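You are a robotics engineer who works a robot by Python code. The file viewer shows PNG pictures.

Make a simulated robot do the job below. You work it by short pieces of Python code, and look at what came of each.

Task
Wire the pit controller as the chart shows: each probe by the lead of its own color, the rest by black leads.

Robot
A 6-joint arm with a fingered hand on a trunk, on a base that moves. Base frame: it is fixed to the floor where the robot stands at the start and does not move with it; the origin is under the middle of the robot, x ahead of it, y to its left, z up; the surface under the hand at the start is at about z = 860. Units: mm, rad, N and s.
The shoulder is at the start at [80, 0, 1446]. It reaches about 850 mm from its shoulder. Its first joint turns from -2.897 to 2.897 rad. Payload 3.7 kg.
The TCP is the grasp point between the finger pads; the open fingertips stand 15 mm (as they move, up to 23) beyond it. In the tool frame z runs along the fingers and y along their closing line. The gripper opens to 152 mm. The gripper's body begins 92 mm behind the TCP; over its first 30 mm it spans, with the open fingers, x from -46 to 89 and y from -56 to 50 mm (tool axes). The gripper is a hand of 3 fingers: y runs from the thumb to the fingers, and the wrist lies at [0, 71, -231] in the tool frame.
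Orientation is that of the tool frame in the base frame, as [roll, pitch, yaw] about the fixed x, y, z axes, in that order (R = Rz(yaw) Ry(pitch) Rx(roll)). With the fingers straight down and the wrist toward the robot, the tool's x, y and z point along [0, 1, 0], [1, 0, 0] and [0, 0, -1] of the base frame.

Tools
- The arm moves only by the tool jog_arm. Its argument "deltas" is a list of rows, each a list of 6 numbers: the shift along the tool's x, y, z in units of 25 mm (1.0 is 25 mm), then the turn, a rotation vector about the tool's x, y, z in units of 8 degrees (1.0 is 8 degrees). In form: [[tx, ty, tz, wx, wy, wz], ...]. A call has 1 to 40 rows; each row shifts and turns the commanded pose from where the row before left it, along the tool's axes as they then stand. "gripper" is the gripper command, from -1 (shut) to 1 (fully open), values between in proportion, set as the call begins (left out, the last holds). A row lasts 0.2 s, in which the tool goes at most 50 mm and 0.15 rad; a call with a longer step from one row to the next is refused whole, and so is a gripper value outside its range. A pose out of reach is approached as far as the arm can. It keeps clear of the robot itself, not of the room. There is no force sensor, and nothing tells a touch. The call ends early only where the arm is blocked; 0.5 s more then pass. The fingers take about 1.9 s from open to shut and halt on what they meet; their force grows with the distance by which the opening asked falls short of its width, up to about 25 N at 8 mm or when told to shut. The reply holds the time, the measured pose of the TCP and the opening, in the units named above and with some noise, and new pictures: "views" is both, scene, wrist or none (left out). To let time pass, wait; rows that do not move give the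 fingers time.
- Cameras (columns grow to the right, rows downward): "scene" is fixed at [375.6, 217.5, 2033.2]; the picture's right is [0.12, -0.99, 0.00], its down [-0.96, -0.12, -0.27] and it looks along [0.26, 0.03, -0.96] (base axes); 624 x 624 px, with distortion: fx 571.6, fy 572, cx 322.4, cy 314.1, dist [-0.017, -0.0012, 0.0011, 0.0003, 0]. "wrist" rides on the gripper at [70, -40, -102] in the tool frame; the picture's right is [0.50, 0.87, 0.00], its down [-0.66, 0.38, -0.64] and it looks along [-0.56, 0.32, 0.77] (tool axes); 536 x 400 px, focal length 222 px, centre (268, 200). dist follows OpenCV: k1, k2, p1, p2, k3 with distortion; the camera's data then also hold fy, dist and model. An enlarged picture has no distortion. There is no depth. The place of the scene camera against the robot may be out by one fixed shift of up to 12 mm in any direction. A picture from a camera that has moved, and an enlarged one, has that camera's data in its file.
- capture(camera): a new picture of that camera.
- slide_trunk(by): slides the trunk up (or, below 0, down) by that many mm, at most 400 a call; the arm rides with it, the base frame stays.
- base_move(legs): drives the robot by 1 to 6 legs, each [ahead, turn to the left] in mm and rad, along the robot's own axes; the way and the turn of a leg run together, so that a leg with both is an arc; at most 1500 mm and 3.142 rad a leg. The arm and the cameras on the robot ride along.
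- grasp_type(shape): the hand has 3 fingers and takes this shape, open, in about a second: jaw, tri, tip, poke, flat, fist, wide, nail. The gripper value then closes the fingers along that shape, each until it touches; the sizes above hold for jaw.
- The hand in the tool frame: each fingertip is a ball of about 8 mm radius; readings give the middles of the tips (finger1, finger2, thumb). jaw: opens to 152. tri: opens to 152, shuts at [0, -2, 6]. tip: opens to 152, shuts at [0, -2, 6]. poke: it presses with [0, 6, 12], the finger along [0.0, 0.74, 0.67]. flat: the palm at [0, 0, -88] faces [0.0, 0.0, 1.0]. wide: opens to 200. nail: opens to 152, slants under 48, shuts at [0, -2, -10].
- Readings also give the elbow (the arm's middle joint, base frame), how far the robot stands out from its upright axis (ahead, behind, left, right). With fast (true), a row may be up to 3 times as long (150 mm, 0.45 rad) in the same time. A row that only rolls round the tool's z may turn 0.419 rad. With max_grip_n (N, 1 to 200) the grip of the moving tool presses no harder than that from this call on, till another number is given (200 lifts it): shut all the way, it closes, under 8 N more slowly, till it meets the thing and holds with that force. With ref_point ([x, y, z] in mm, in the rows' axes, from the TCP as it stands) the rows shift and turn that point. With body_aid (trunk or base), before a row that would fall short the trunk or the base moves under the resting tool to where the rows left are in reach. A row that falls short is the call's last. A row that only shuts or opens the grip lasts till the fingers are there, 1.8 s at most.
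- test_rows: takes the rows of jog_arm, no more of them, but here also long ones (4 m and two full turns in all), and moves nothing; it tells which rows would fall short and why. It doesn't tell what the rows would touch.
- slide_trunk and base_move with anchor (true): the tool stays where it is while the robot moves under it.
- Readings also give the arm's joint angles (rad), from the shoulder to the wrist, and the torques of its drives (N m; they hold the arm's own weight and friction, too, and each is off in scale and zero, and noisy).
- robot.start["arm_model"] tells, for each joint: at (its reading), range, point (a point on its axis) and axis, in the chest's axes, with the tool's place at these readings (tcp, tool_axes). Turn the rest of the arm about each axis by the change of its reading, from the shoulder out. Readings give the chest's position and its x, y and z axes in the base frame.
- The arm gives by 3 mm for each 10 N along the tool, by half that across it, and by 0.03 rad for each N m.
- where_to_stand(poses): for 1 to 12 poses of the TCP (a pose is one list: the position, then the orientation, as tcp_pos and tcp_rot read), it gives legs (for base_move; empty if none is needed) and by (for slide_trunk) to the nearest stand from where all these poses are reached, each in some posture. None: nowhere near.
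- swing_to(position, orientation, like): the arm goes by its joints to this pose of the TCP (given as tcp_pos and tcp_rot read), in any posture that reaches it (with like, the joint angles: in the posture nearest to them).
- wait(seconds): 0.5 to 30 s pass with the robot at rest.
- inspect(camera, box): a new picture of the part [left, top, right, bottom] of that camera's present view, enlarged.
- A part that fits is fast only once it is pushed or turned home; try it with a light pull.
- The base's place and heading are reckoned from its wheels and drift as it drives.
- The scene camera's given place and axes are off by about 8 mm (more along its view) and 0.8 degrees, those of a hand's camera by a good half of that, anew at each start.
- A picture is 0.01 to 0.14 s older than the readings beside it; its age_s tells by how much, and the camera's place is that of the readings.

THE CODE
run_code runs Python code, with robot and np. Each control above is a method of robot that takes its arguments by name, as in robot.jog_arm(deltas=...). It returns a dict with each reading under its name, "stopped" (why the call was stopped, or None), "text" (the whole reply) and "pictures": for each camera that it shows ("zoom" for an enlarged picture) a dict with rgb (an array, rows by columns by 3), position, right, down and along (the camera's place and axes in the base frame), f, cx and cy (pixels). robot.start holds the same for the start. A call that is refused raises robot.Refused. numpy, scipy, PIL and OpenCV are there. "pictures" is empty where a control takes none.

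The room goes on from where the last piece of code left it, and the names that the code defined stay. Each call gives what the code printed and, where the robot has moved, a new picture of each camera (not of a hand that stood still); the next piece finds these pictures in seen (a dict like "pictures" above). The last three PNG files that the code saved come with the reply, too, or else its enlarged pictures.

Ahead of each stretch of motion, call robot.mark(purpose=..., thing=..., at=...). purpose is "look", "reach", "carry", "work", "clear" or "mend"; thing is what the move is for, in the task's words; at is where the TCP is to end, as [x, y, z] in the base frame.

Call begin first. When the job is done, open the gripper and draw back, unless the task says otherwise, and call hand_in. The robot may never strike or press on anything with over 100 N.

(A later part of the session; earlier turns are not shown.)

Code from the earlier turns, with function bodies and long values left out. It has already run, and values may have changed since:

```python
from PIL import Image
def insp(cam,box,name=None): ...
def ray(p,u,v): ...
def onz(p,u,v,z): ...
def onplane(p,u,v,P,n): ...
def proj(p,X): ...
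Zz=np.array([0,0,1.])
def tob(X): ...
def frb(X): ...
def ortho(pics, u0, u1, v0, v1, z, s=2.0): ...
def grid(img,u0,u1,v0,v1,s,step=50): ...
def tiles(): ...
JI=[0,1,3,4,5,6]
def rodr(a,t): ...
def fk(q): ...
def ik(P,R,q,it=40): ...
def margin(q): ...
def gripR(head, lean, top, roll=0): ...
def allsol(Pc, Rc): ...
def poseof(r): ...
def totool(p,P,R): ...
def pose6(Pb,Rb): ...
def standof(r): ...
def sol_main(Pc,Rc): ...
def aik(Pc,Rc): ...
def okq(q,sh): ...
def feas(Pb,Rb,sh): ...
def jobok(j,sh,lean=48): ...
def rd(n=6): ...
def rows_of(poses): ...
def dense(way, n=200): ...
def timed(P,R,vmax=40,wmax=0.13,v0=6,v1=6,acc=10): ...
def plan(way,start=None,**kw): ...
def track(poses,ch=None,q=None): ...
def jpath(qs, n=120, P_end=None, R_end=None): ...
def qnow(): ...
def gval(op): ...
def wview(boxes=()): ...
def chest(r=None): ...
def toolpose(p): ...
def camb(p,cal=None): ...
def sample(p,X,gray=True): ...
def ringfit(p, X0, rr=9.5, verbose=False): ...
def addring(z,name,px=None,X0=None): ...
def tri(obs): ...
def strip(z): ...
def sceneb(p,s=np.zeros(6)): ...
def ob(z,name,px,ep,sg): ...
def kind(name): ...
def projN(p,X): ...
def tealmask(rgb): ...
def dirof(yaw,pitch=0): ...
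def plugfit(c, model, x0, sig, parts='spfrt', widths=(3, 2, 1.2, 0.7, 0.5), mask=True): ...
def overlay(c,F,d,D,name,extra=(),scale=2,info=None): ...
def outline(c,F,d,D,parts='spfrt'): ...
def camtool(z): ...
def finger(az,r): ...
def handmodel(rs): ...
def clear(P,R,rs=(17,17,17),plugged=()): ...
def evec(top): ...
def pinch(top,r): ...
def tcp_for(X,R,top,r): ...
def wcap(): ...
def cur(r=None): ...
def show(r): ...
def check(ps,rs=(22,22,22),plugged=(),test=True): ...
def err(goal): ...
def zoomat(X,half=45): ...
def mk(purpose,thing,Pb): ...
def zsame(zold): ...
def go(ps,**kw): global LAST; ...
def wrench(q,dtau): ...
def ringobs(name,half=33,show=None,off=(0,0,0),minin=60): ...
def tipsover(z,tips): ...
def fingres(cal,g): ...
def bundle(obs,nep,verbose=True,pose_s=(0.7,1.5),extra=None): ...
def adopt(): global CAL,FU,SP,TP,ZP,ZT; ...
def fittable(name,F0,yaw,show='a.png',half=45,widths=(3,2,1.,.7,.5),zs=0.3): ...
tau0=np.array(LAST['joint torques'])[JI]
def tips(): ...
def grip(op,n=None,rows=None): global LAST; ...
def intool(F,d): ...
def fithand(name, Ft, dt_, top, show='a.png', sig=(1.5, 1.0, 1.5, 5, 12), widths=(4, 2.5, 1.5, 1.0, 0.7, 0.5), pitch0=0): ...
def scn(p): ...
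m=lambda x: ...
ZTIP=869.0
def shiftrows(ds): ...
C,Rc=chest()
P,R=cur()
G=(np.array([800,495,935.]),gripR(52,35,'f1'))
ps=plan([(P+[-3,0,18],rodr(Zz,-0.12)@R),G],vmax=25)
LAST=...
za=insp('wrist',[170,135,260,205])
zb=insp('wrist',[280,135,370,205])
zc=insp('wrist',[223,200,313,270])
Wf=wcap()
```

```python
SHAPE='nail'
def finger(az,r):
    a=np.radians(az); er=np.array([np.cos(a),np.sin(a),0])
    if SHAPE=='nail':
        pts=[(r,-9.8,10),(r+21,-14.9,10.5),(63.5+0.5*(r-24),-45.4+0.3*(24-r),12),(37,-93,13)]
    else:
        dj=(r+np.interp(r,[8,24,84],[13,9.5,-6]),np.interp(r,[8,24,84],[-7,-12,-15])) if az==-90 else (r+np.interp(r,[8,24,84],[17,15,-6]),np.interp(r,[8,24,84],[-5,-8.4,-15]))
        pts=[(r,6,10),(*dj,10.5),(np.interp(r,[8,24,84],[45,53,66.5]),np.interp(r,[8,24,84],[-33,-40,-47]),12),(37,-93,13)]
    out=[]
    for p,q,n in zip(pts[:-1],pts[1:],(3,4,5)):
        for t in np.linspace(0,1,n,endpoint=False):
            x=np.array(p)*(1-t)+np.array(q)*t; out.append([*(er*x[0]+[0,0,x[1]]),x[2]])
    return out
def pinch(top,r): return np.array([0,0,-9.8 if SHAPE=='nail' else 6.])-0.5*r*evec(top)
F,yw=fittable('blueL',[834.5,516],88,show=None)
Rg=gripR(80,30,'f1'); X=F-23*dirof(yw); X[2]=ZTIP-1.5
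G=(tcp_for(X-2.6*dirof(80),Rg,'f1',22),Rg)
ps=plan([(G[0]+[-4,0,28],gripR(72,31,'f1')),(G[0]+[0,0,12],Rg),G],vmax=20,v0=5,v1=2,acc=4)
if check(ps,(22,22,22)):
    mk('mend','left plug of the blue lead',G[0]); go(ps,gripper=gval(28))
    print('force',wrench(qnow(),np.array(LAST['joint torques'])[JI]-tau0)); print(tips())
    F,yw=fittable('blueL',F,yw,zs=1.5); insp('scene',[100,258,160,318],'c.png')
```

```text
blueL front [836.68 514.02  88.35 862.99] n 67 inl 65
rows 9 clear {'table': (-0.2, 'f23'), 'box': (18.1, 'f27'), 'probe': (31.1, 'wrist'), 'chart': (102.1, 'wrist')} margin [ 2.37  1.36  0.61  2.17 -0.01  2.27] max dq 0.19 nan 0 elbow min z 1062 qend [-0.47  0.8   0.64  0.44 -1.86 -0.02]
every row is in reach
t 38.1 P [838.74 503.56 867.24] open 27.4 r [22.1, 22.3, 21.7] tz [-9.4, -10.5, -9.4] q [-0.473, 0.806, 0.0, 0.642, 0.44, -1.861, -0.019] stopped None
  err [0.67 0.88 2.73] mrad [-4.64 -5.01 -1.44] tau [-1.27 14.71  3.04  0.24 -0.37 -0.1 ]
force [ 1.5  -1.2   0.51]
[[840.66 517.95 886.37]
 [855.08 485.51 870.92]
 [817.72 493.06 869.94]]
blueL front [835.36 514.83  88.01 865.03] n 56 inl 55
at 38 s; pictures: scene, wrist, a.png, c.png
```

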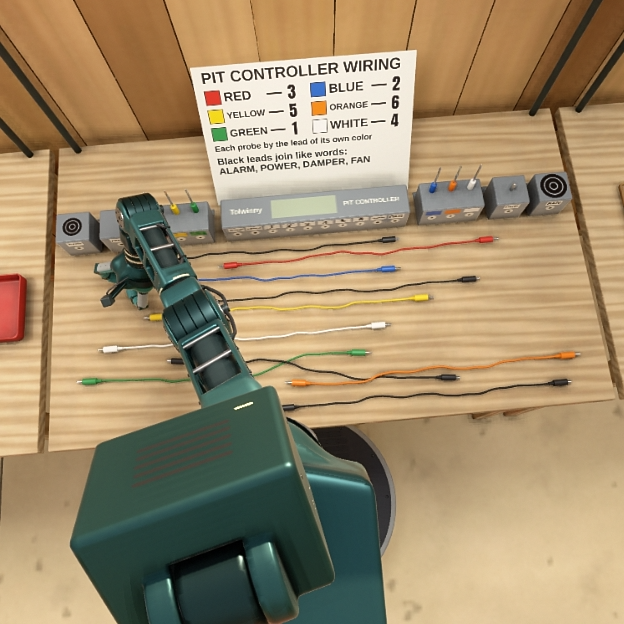

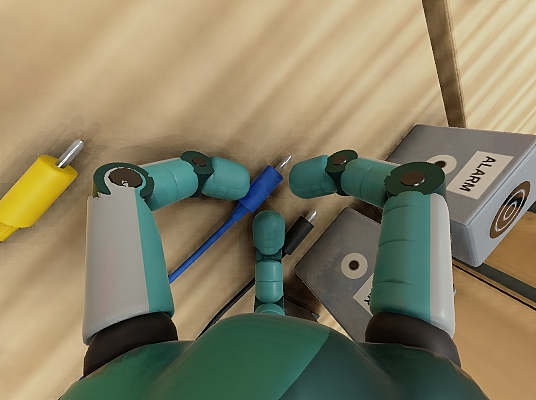

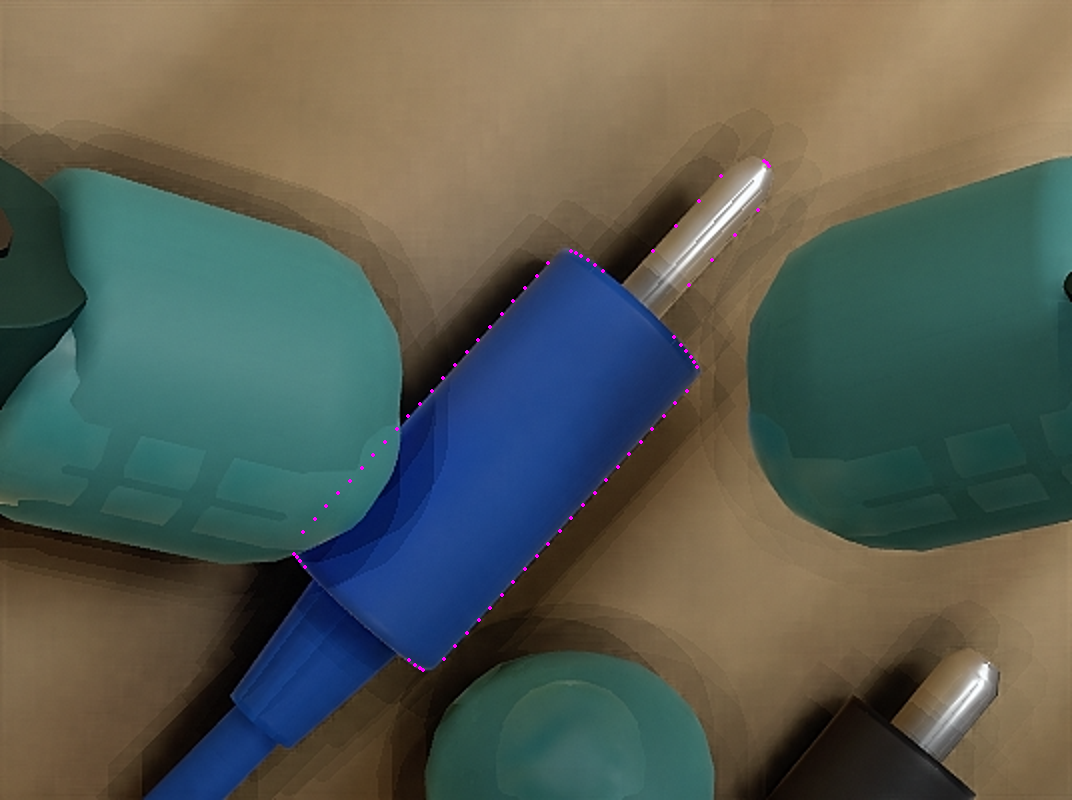

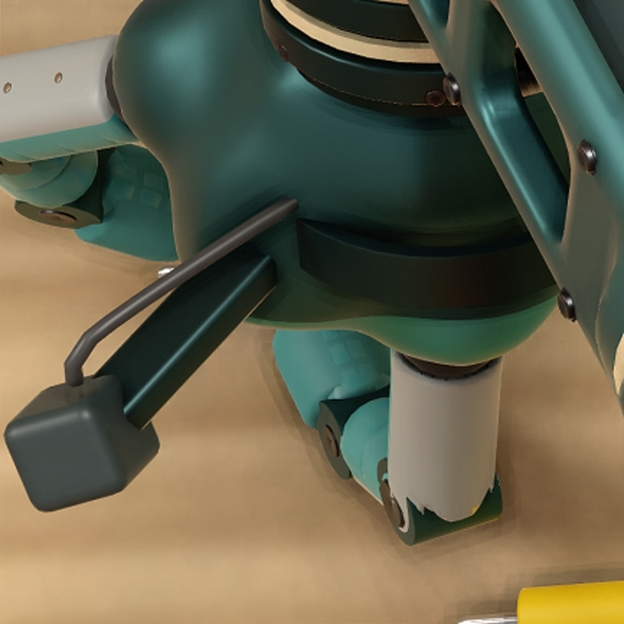

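```python
grip(0,5,rows=shiftrows([[-1.5,0,-1],[0,0,0],[0,0,0],[0,0,0],[0,0,0]]))
print(tips()); print(LAST['fingertips'])
F,yw=fittable('blueL',F,yw,zs=2.5); insp('scene',[100,258,160,318],'c.png')
```

```text
t 39.3 P [838.96 505.28 865.18] open 13.5 r [13.7, 13.5, 15.6] tz [-11.5, -9.8, -10.1] q [-0.475, 0.803, 0.0, 0.646, 0.44, -1.859, -0.017] stopped None
  tau [-0.55 12.77  3.53  0.14 -0.44 -0.05]
[[840.33 511.23 881.95]
 [848.74 492.91 870.54]
 [823.51 496.17 870.03]]
[[11.6, 7.2, -11.5], [-11.5, 7.0, -9.8], [0.2, -15.6, -10.1]]
blueL front [837.85 515.74  88.67 863.72] n 27 inl 24
at 39 s; pictures: scene, wrist, a.png, c.png
```

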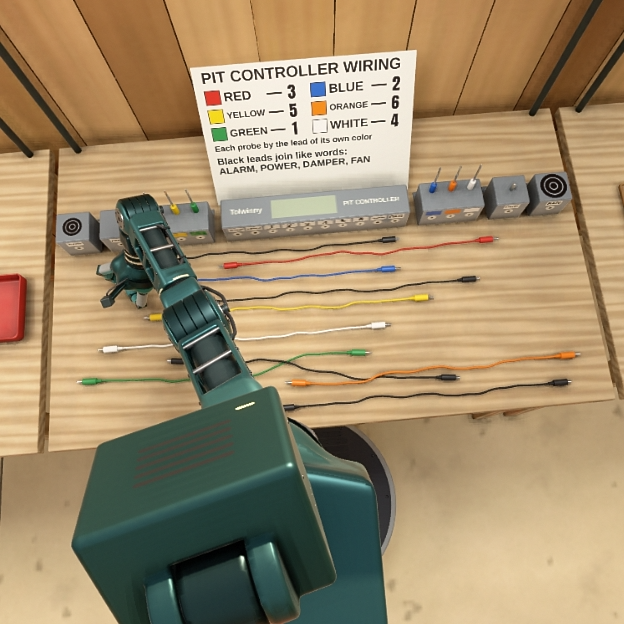

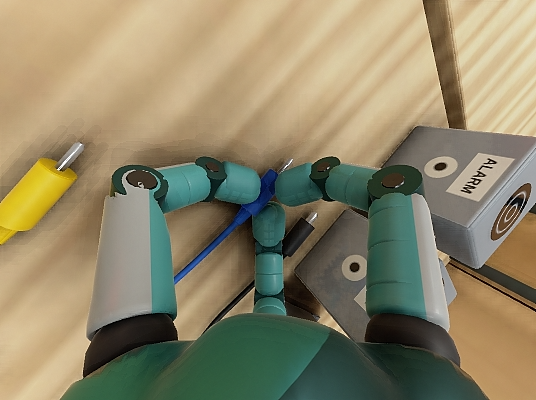

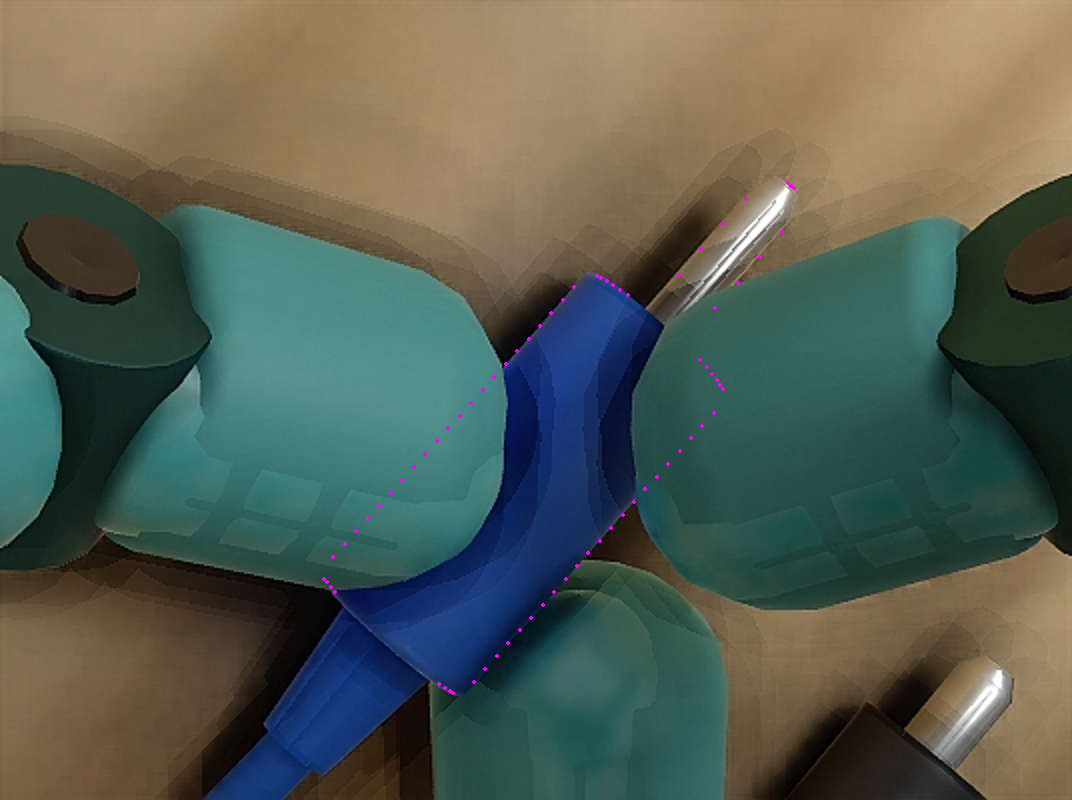

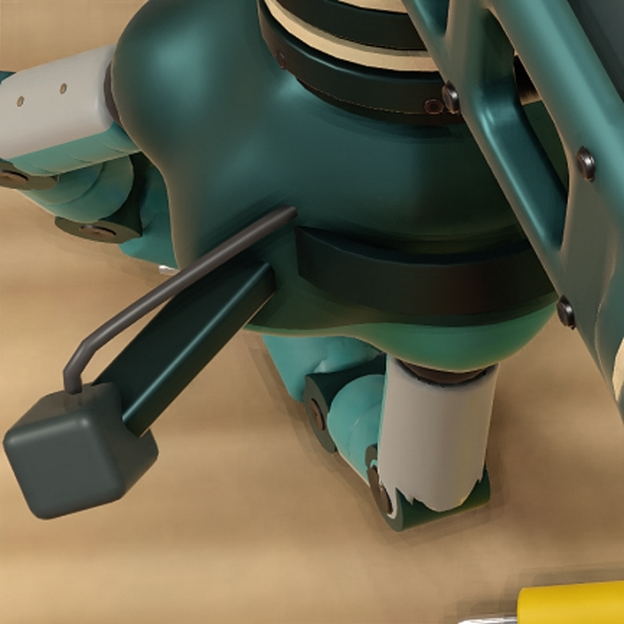

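```python
Ft,dt_=intool(F,dirof(yw))
LAST=robot.jog_arm(deltas=shiftrows([[0,0,6],[0,0,8]])); show(LAST); print(tips())
Image.fromarray(zoomat(F+[0,-8,6],45)['rgb']).resize((1072,800),Image.BICUBIC).save('a.png')
insp('scene',[100,258,160,318],'c.png')
```

```text
t 40.2 P [835.7  503.67 876.31] open 12.3 r [12.3, 15.4, 15.6] tz [-11.4, -10.8, -10.1] q [-0.473, 0.773, 0.0, 0.756, 0.452, -1.932, 0.019] stopped None
[[837.19 508.49 892.3 ]
 [846.81 489.55 881.93]
 [820.27 494.58 881.28]]
at 40 s; pictures: scene, wrist, a.png, c.png
```

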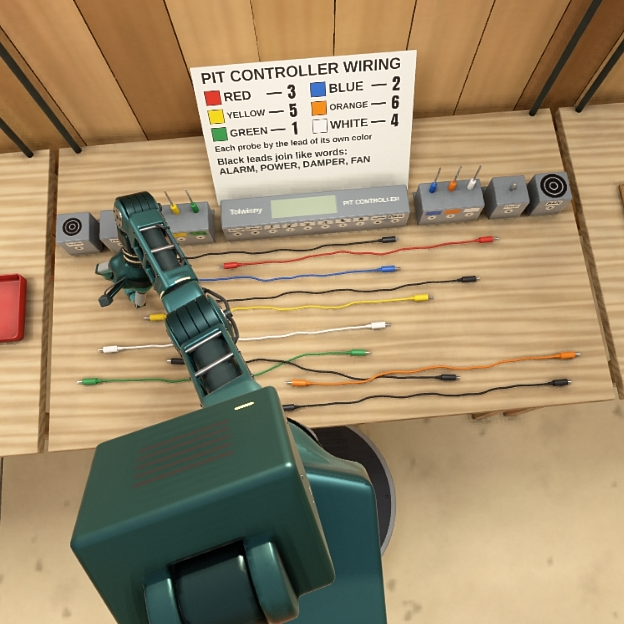

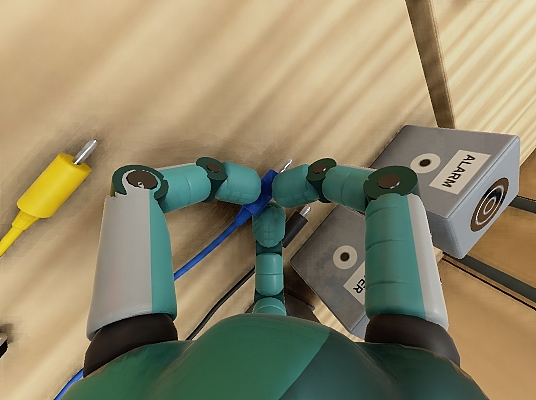

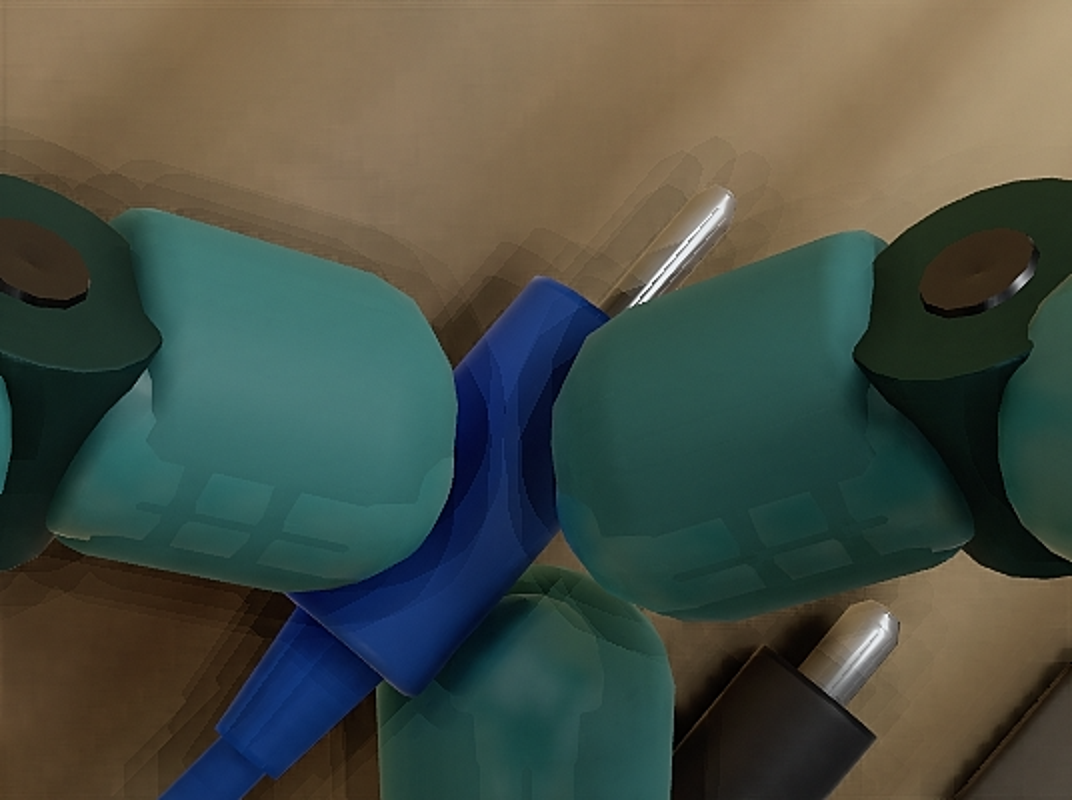

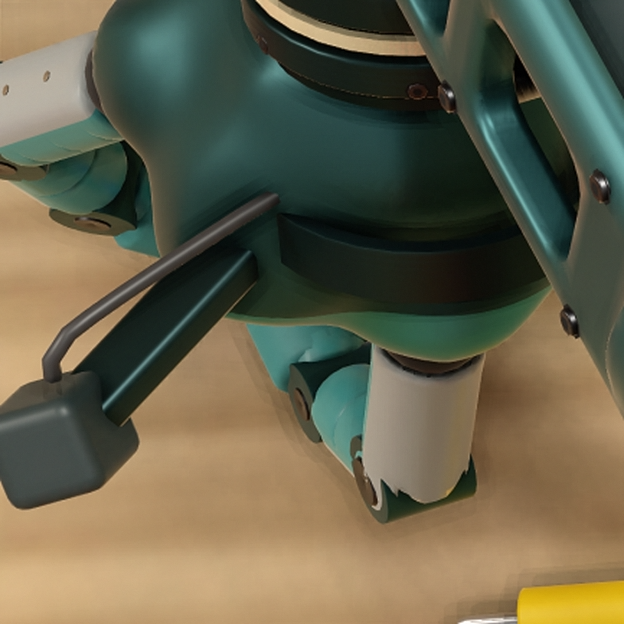

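```python
Ft1,dt1=fithand('blueL',Ft,dt_,'f1',show=None,sig=(1.5,1.5,2,5,12),widths=(2,1.5,1,.7,.5)); print(Ft,dt_,Ft1,dt1)
P,R=cur()
Rg=rodr(Zz,np.radians(-8))@R
G=(P+[-32,46,10],Rg)
ps=plan([G],vmax=15,v0=4,v1=4,acc=4)
if check(ps,(15,15,15)):
    go(ps)
    Ft2,dt2=fithand('blueL',Ft1,dt1,'f1',sig=(1.5,1.5,2,5,12),widths=(3,2,1.5,1,.7,.5)); print(Ft2,dt2)
    print(LAST['fingertips'])
```

```text
blueL in hand [ 0.09  0.12  0.87 -3.24 -6.19] sd [0.13 0.46 0.64 0.62 0.78] n 24 inl 24 pinch from front 22.2 yaw 85.4 pitch -6.3
[8.43 1.5  6.28] [0.82 0.3  0.49] [7.28 2.14 7.66] [0.74 0.32 0.59]
rows 6 clear {'table': (13.4, 'thumb3'), 'box': (23.2, 'f27'), 'probe': (40.3, 'wrist'), 'chart': (105.4, 'wrist')} margin [2.28 1.39 0.71 2.31 0.06 2.68] max dq 0.07 nan 0 elbow min z 1116 qend [-0.58  0.67  0.99  0.55 -1.93  0.32]
every row is in reach
t 41.9 P [805.41 550.67 887.91] open 12.9 r [12.5, 15.4, 15.6] tz [-10.6, -10.8, -10.1] q [-0.583, 0.679, 0.0, 0.981, 0.557, -1.932, 0.321] stopped None
  err [1.71 1.   1.6 ] mrad [2.88 3.97 1.38] tau [-0.43 15.43  4.29  0.7  -0.22 -0.25]
blueL in hand [-0.03 -0.13 -0.17 -0.73  0.99] sd [0.16 0.36 0.5  0.62 0.88] n 27 inl 26 pinch from front 22.7 yaw 76.8 pitch -5.2
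[7.19 2.57 7.47] [0.75 0.34 0.57]
[[10.8, 6.2, -10.6], [-13.3, 7.8, -10.8], [0.2, -15.6, -10.1]]
at 42 s; pictures: scene, wrist, a.png
```

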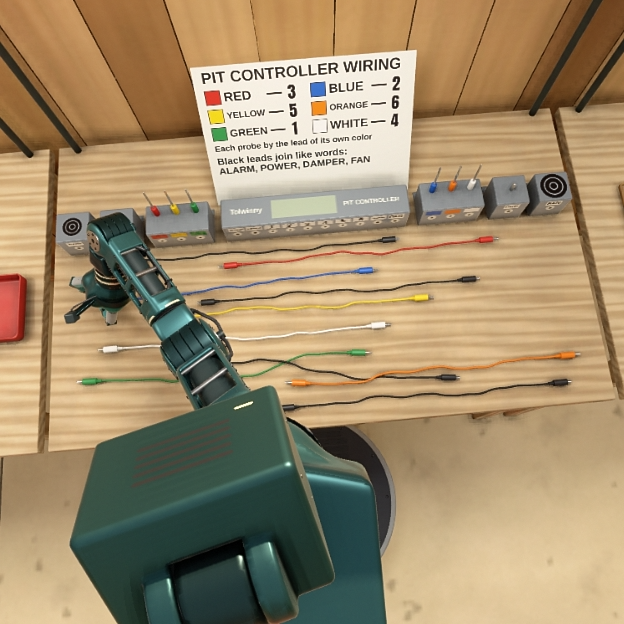

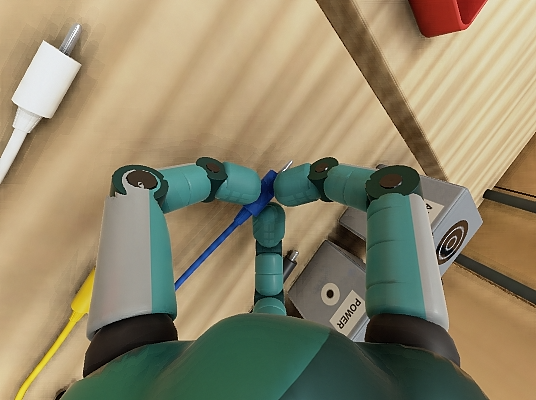

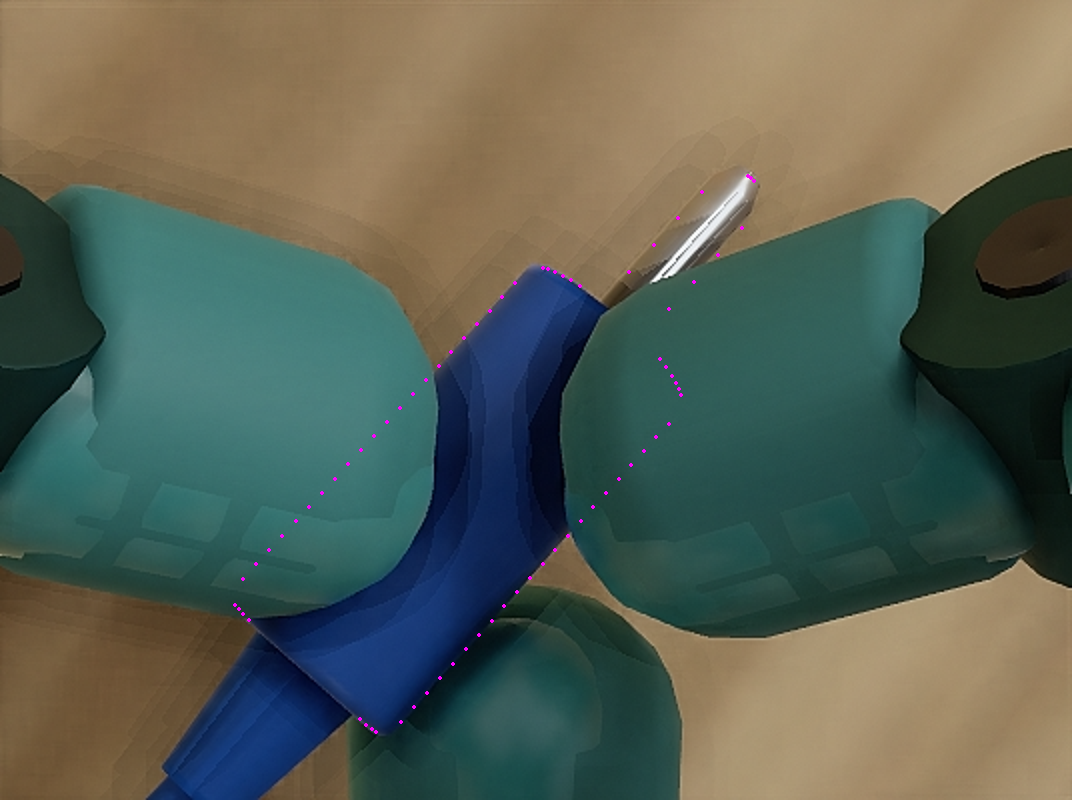

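```python
grip(0,10,rows=[[0]*6]*4); print(LAST['fingertips'])
Ft3,dt3=fithand('blueL',Ft2,dt2,'f1',sig=(1.5,1.5,2,5,15),widths=(4,3,2,1.5,1,.7,.5)); print(Ft3,dt3,np.degrees(np.arcsin(dt3[2])))
```

```text
t 43.2 P [805.6  550.62 888.03] open 11.4 r [9.6, 14.3, 13.8] tz [-12.9, -10.3, -10.5] q [-0.581, 0.679, 0.0, 0.979, 0.557, -1.932, 0.318] stopped None
  tau [-0.41 14.94  4.8   0.66 -0.23 -0.19]
[[8.7, 4.0, -12.9], [-12.5, 7.0, -10.3], [0.1, -13.8, -10.5]]
blueL in hand [ 0.1   0.1   0.58 -1.01 -2.59] sd [0.19 0.45 0.64 0.64 0.83] n 25 inl 24 pinch from front 22.8 yaw 75.8 pitch -7.7
[6.9  2.74 7.9 ] [0.72 0.34 0.61] 37.53171232126402
at 43 s; pictures: scene, wrist, a.png
```

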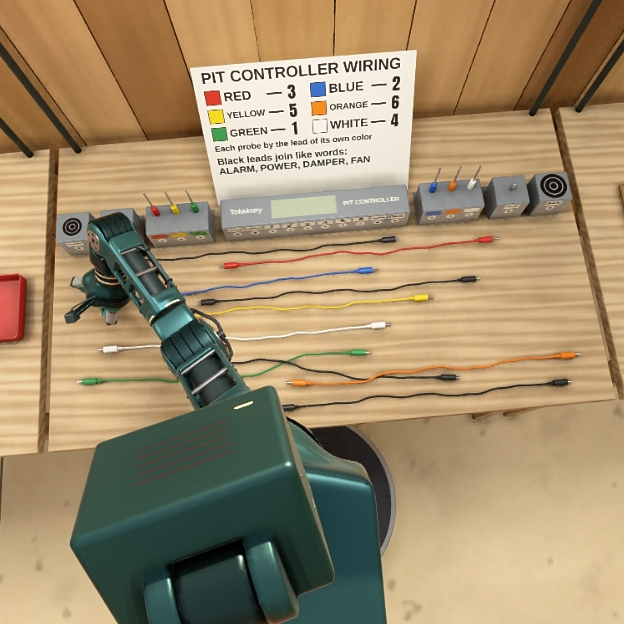

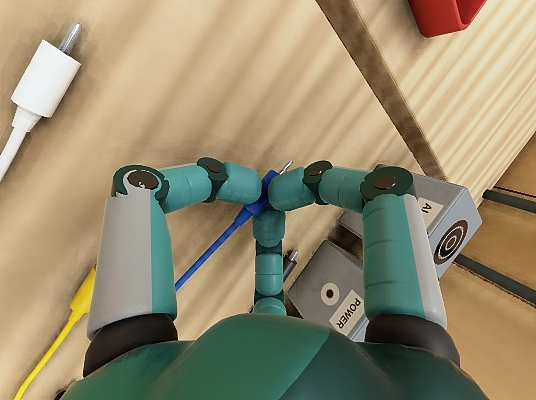

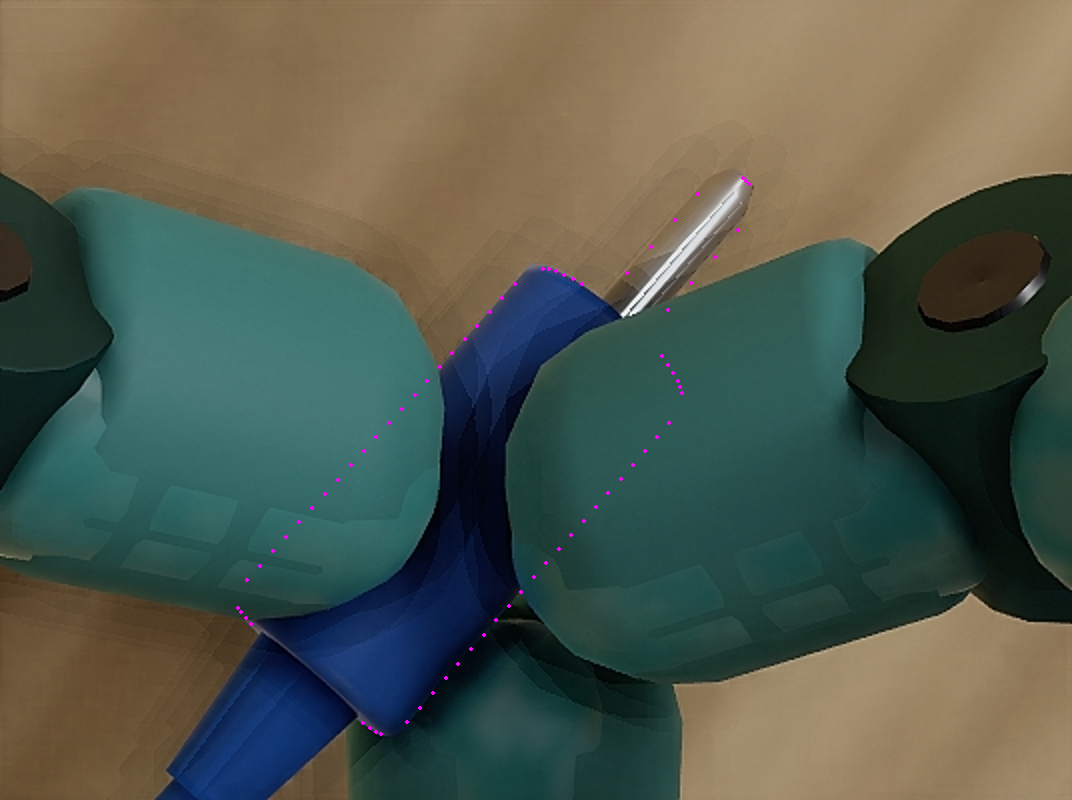

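```python
grip(0,20,rows=[[0]*6]*4); print(LAST['fingertips'])
Ft4,dt4=fithand('blueL',Ft3,dt3,'f1',sig=(1.5,1.5,2,5,15),widths=(4,3,2,1.5,1,.7,.5)); print(Ft4,dt4,np.degrees(np.arcsin(dt4[2])))
insp('scene',[55,265,135,345],'c.png')
```

```text
t 44.5 P [805.57 550.52 888.02] open 10.2 r [6.9, 14.3, 13.8] tz [-14.8, -10.3, -10.5] q [-0.581, 0.679, 0.0, 0.979, 0.557, -1.932, 0.318] stopped None
  tau [-0.46 14.95  4.59  0.59 -0.23 -0.19]
[[6.0, 3.5, -14.8], [-12.5, 7.0, -10.3], [0.1, -13.8, -10.5]]
blueL in hand [-0.    0.3   0.15 -1.38  0.36] sd [0.22 0.45 0.64 0.65 0.86] n 19 inl 19 pinch from front 23.0 yaw 74.4 pitch -7.4
[6.94 3.04 7.67] [0.71 0.36 0.6 ] 37.20851189484593
at 44 s; pictures: scene, wrist, a.png, c.png
```

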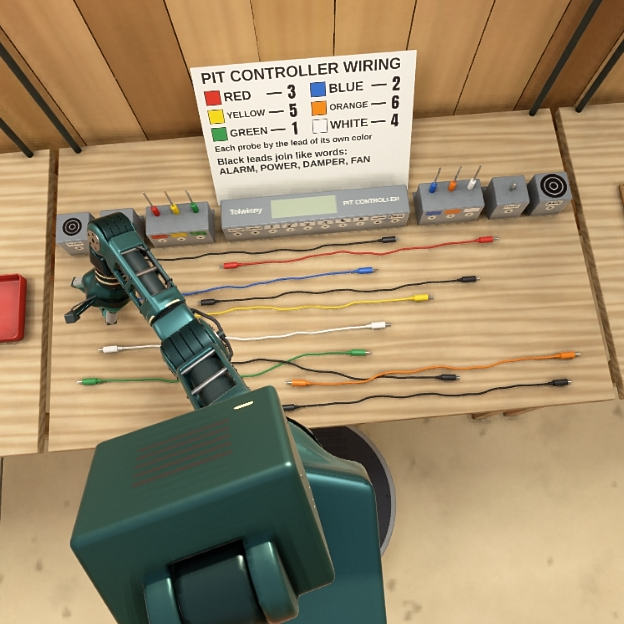

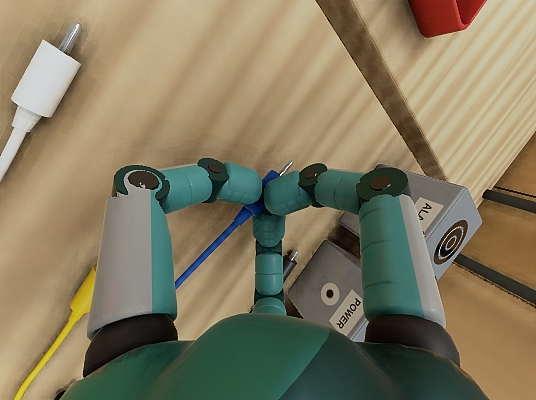

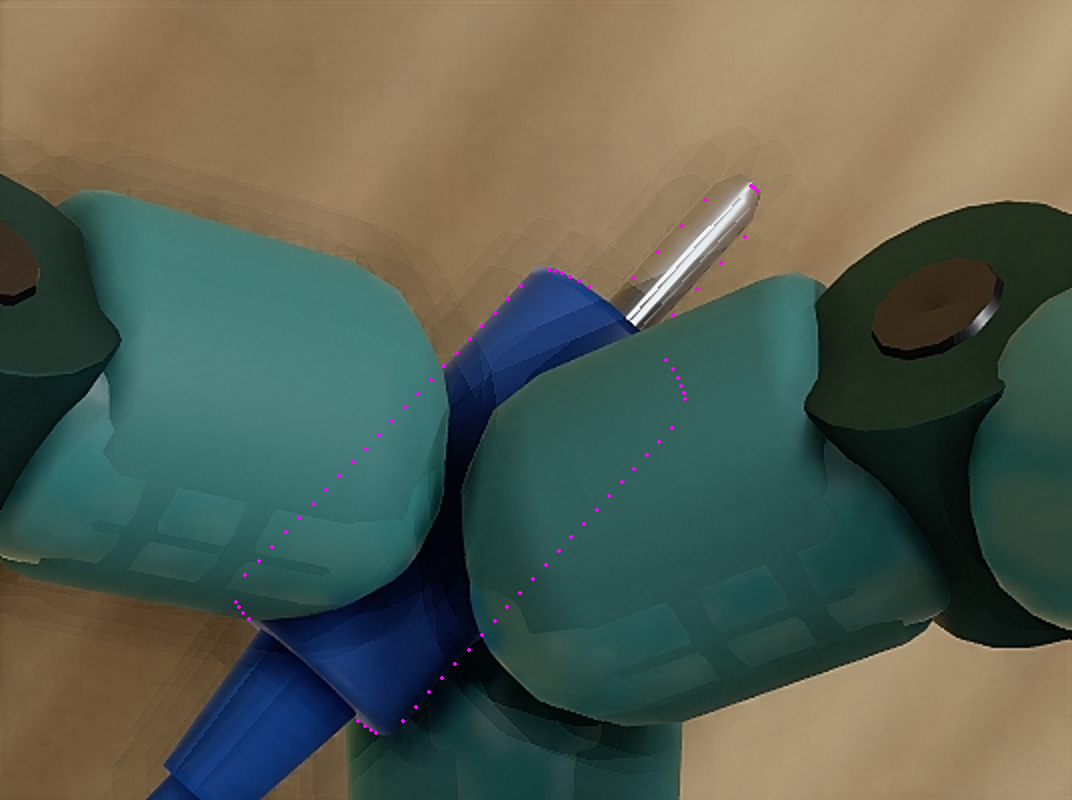

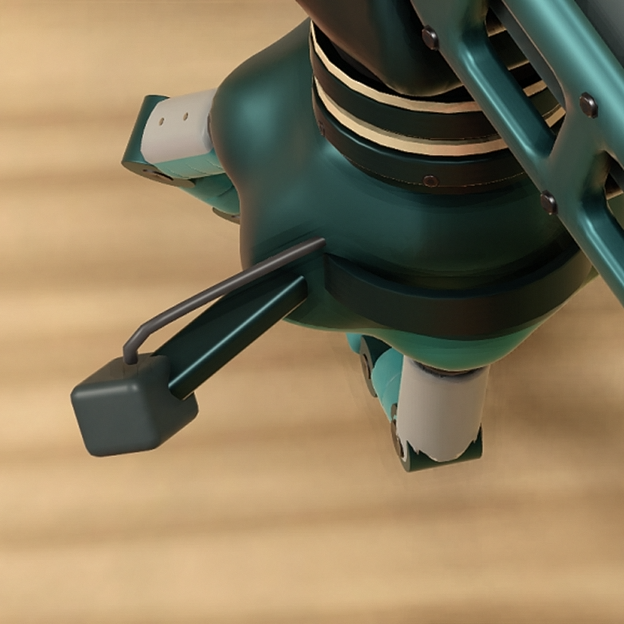

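```python
Rg=gripR(74,48,'f1'); X=np.array([797,542,ZTIP+3.0])
G=(tcp_for(X,Rg,'f1',14),Rg)
ps=plan([G],vmax=15,v0=4,v1=3,acc=4,wmax=0.1)
if check(ps,(10,14,14)):
    mk('mend','left plug of the blue lead',G[0]); go(ps,max_grip_n=5); print(tips())
    grip(26,rows=[[0]*6]*2); print(tips())
    F,yw=fittable('blueL',X[:2]+22*dirof(76)[:2],76,zs=1.5,widths=(5,3,2,1,.7,.5))
```

```text
rows 6 clear {'table': (0.7, 'f23'), 'box': (61.3, 'f27'), 'probe': (79.5, 'wrist'), 'chart': (149.5, 'wrist')} margin [2.28 1.48 0.93 2.15 0.08 2.69] max dq 0.06 nan 0 elbow min z 1081 qend [-0.5   0.52  1.07  0.71 -1.74  0.05]
every row is in reach
t 46.2 P [801.75 553.   871.99] open 13.0 r [12.8, 14.5, 14.7] tz [-10.6, -11.1, -10.4] q [-0.503, 0.506, 0.0, 1.096, 0.707, -1.745, 0.059] stopped None
  err [ 1.45 -0.51  1.34] mrad [ 1.53 -6.59 -8.1 ] tau [-0.74 10.69  4.1   0.38 -0.1  -0.05]
[[802.39 553.47 888.6 ]
 [810.55 537.17 874.53]
 [786.11 544.12 873.04]]
t 48.0 P [802.15 551.97 873.9 ] open 27.2 r [19.7, 22.0, 21.3] tz [-11.5, -9.9, -9.7] q [-0.503, 0.51, 0.0, 1.096, 0.709, -1.751, 0.061] stopped None
  tau [-1.06  7.95  2.46 -0.36 -0.22  0.11]
[[803.47 556.39 896.26]
 [816.04 532.3  872.12]
 [780.44 543.38 872.34]]
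blueL front [802.8  562.43  80.06 863.19] n 53 inl 53
at 48 s; pictures: scene, wrist, a.png
```

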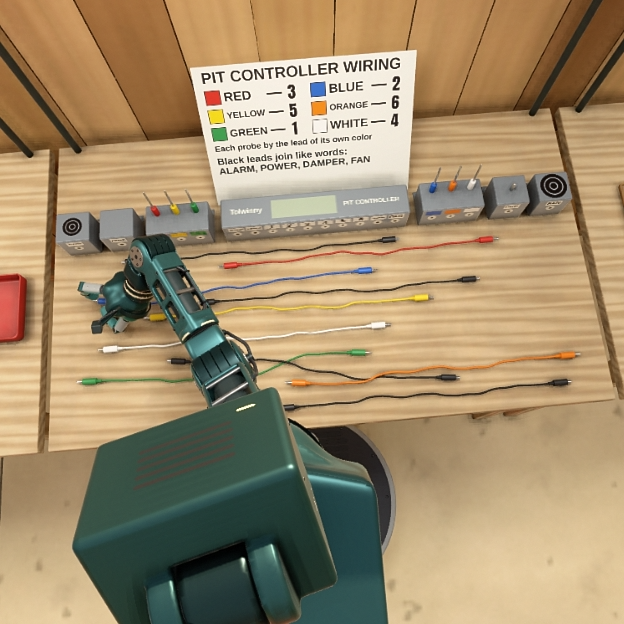

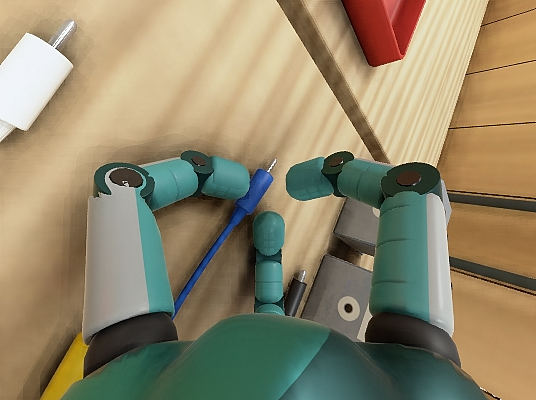

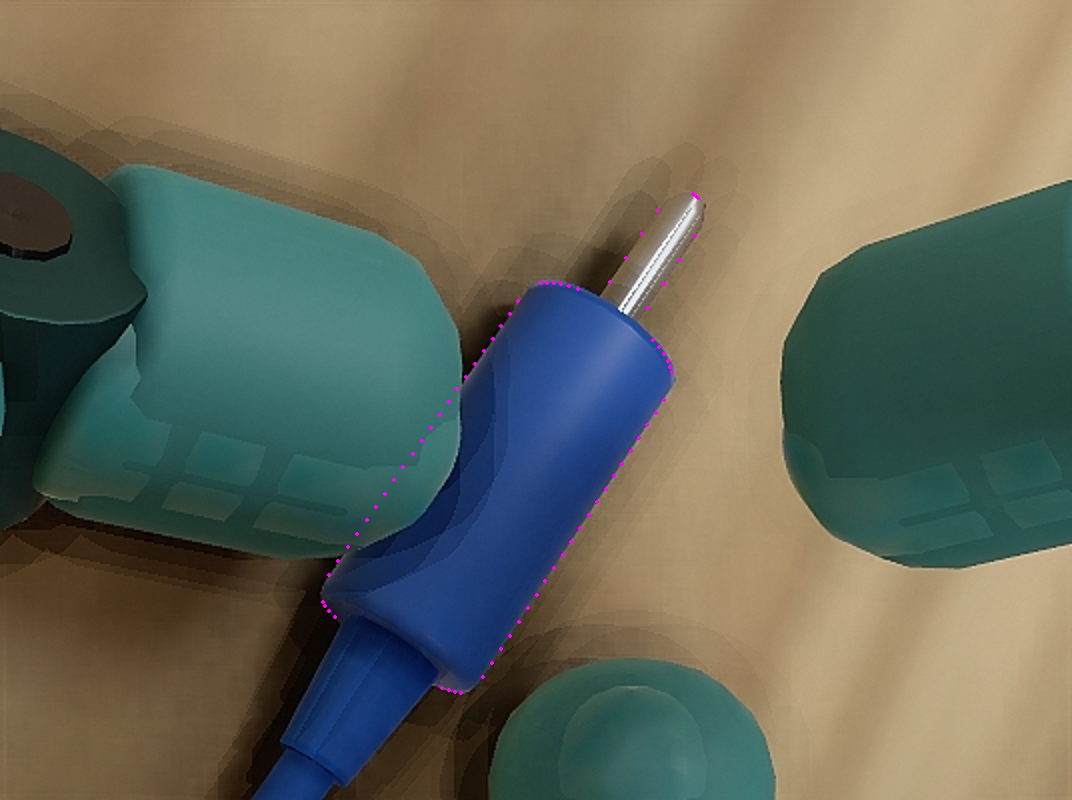

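```python
grip(0,5,rows=[[0]*6]*4); print(tips()); print(LAST['fingertips'])
F,yw=fittable('blueL',F,yw,zs=1.5,show='b.png')
Ft,dt_=intool(F,dirof(yw))
LAST=robot.jog_arm(deltas=shiftrows([[0,0,6],[0,0,8]])); show(LAST); print(tips())
Ft2,dt2=fithand('blueL',Ft,dt_,'f1'); print(Ft2,dt2,np.degrees(np.arcsin(dt2[2])))
```

```text
t 49.3 P [800.99 552.96 871.75] open 16.6 r [11.7, 15.1, 15.0] tz [-13.1, -12.2, -10.5] q [-0.503, 0.504, 0.0, 1.098, 0.709, -1.744, 0.056] stopped None
  tau [-0.62 10.53  3.75  0.49 -0.2  -0.06]
[[800.37 551.08 889.2 ]
 [809.84 535.9  874.58]
 [784.96 544.22 872.98]]
[[10.1, 5.9, -13.1], [-12.9, 7.9, -12.2], [-0.1, -15.0, -10.5]]
blueL front [802.6  564.02  79.62 863.86] n 28 inl 28
t 50.2 P [799.93 553.41 884.05] open 10.5 r [11.4, 13.8, 13.9] tz [-9.5, -10.3, -10.7] q [-0.503, 0.499, 0.0, 1.152, 0.716, -1.784, 0.093] stopped None
[[800.36 554.05 898.87]
 [807.8  538.22 885.49]
 [785.13 544.71 885.81]]
blueL in hand [-0.19  0.6  -0.72 -5.2  17.73] sd [1.03 0.69 0.97 0.76 0.  ] n 16 inl 11 pinch from front 23.5 yaw 74.3 pitch 17.7
[4.74 2.73 8.28] [0.75 0.42 0.51] 30.513270006845413
at 50 s; pictures: scene, wrist, b.png, a.png
```

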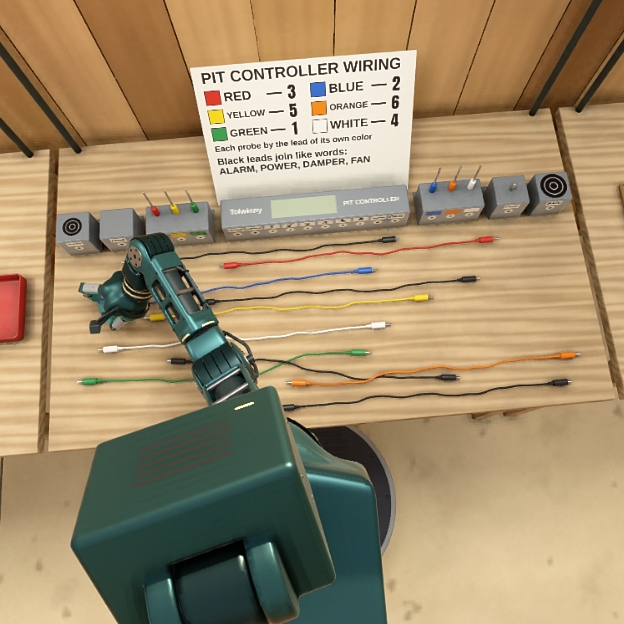

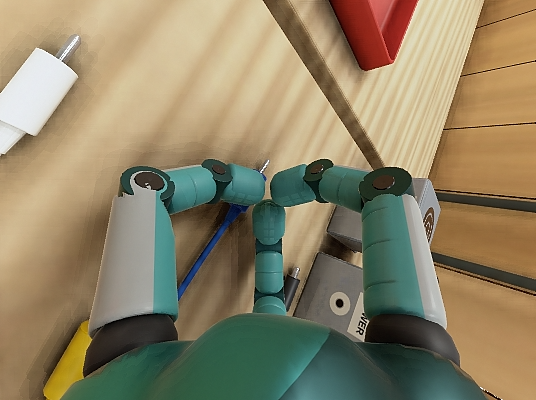

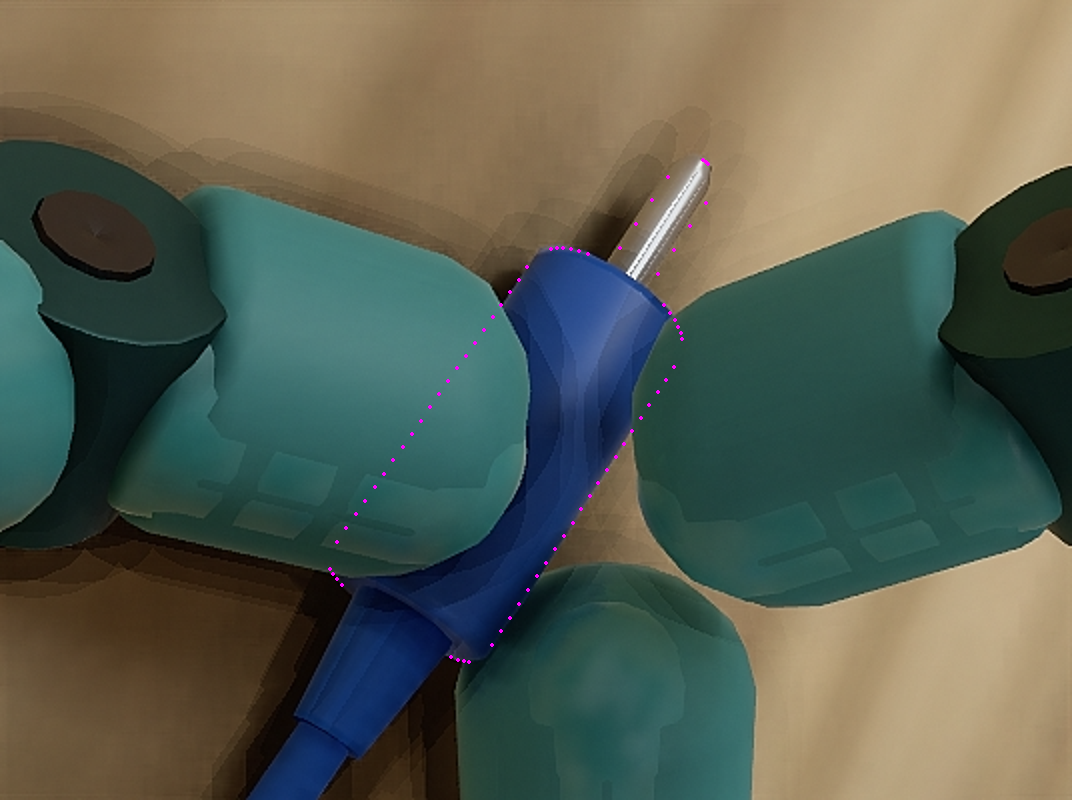

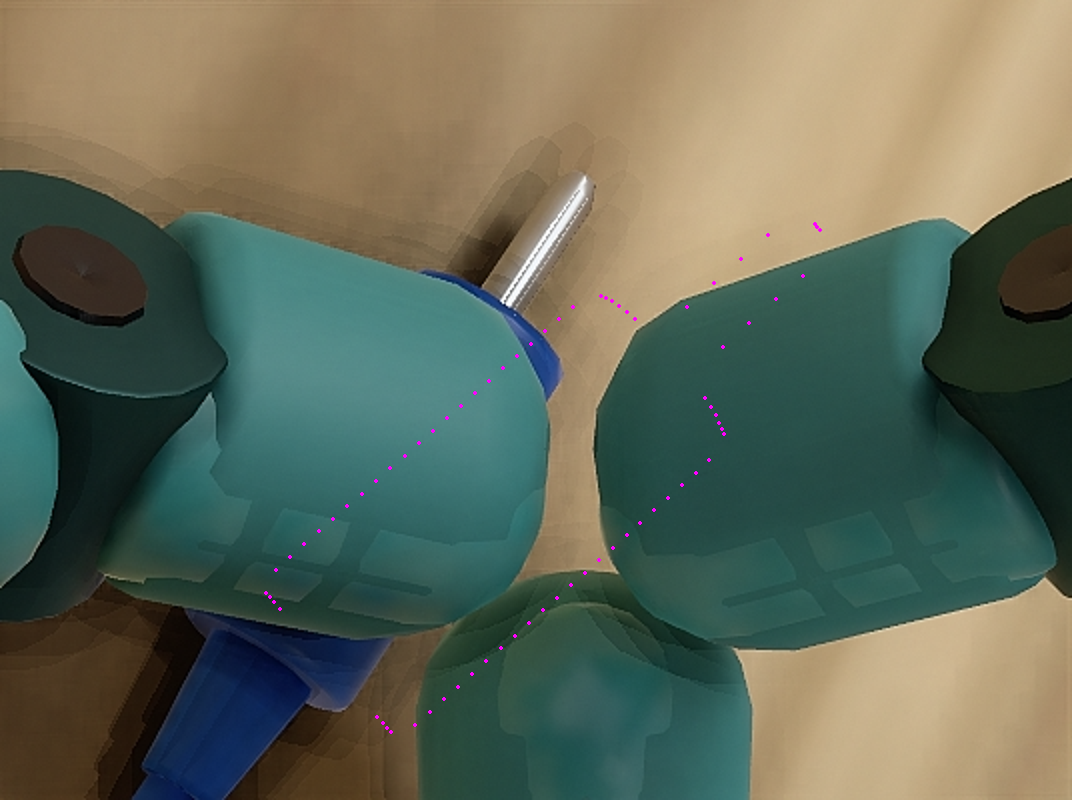

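```python
P,R=cur()
Rg=gripR(78,54,'f1'); X=F-22*dirof(yw); X[2]=ZTIP
SHAPE='jaw'
Gup=(tcp_for(X+[-4,-4,42],Rg,'f1',22),Rg)
print(clear(*Gup,(84,84,84)))
ps=plan([Gup],vmax=25)
if check(ps,(15,15,15)):
    go(ps); LAST=robot.grasp_type(shape='jaw'); show(LAST)
    grip(30)
    F,yw=fittable('blueL',F,yw,zs=1.0,widths=(5,3,2,1,.7,.5))
```

```text
{'table': (19.5, 'f20'), 'box': (40.8, 'f20'), 'probe': (89.7, 'wrist'), 'chart': (136.6, 'wrist')}
rows 4 clear {'table': (8.0, 'thumb0'), 'box': (72.5, 'f27'), 'probe': (86.4, 'wrist'), 'chart': (136.6, 'wrist')} margin [2.36 1.62 1.11 2.07 0.11 2.91] max dq 0.05 nan 0 elbow min z 1073 qend [-0.44  0.47  1.29  0.8  -1.9   0.03]
every row is in reach
t 51.5 P [795.01 538.52 924.32] open 0.1 r [6.4, 8.2, 7.5] tz [-8.7, -9.5, -9.7] q [-0.44, 0.469, 0.0, 1.293, 0.796, -1.909, 0.03] stopped None
  err [ 0.03 -1.43  0.89] mrad [-1.99 -0.46  4.2 ] tau [-0.58 12.36  4.91  0.91 -0.11 -0.23]
t 52.4 P [794.85 538.79 924.06] open 143.4 r [80.3, 77.6, 80.1] tz [7.5, 8.3, 7.7] q [-0.442, 0.469, 0.0, 1.292, 0.796, -1.909, 0.03] stopped None
t 55.4 P [794.87 538.79 923.97] open 29.7 r [21.7, 21.7, 24.2] tz [6.0, 5.0, 5.8] q [-0.442, 0.469, 0.0, 1.292, 0.796, -1.909, 0.03] stopped None
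  tau [-0.48 12.65  4.68  0.87 -0.02 -0.26]
blueL front [803.74 564.38  79.54 862.88] n 15 inl 14
at 55 s; pictures: scene, wrist, a.png
```

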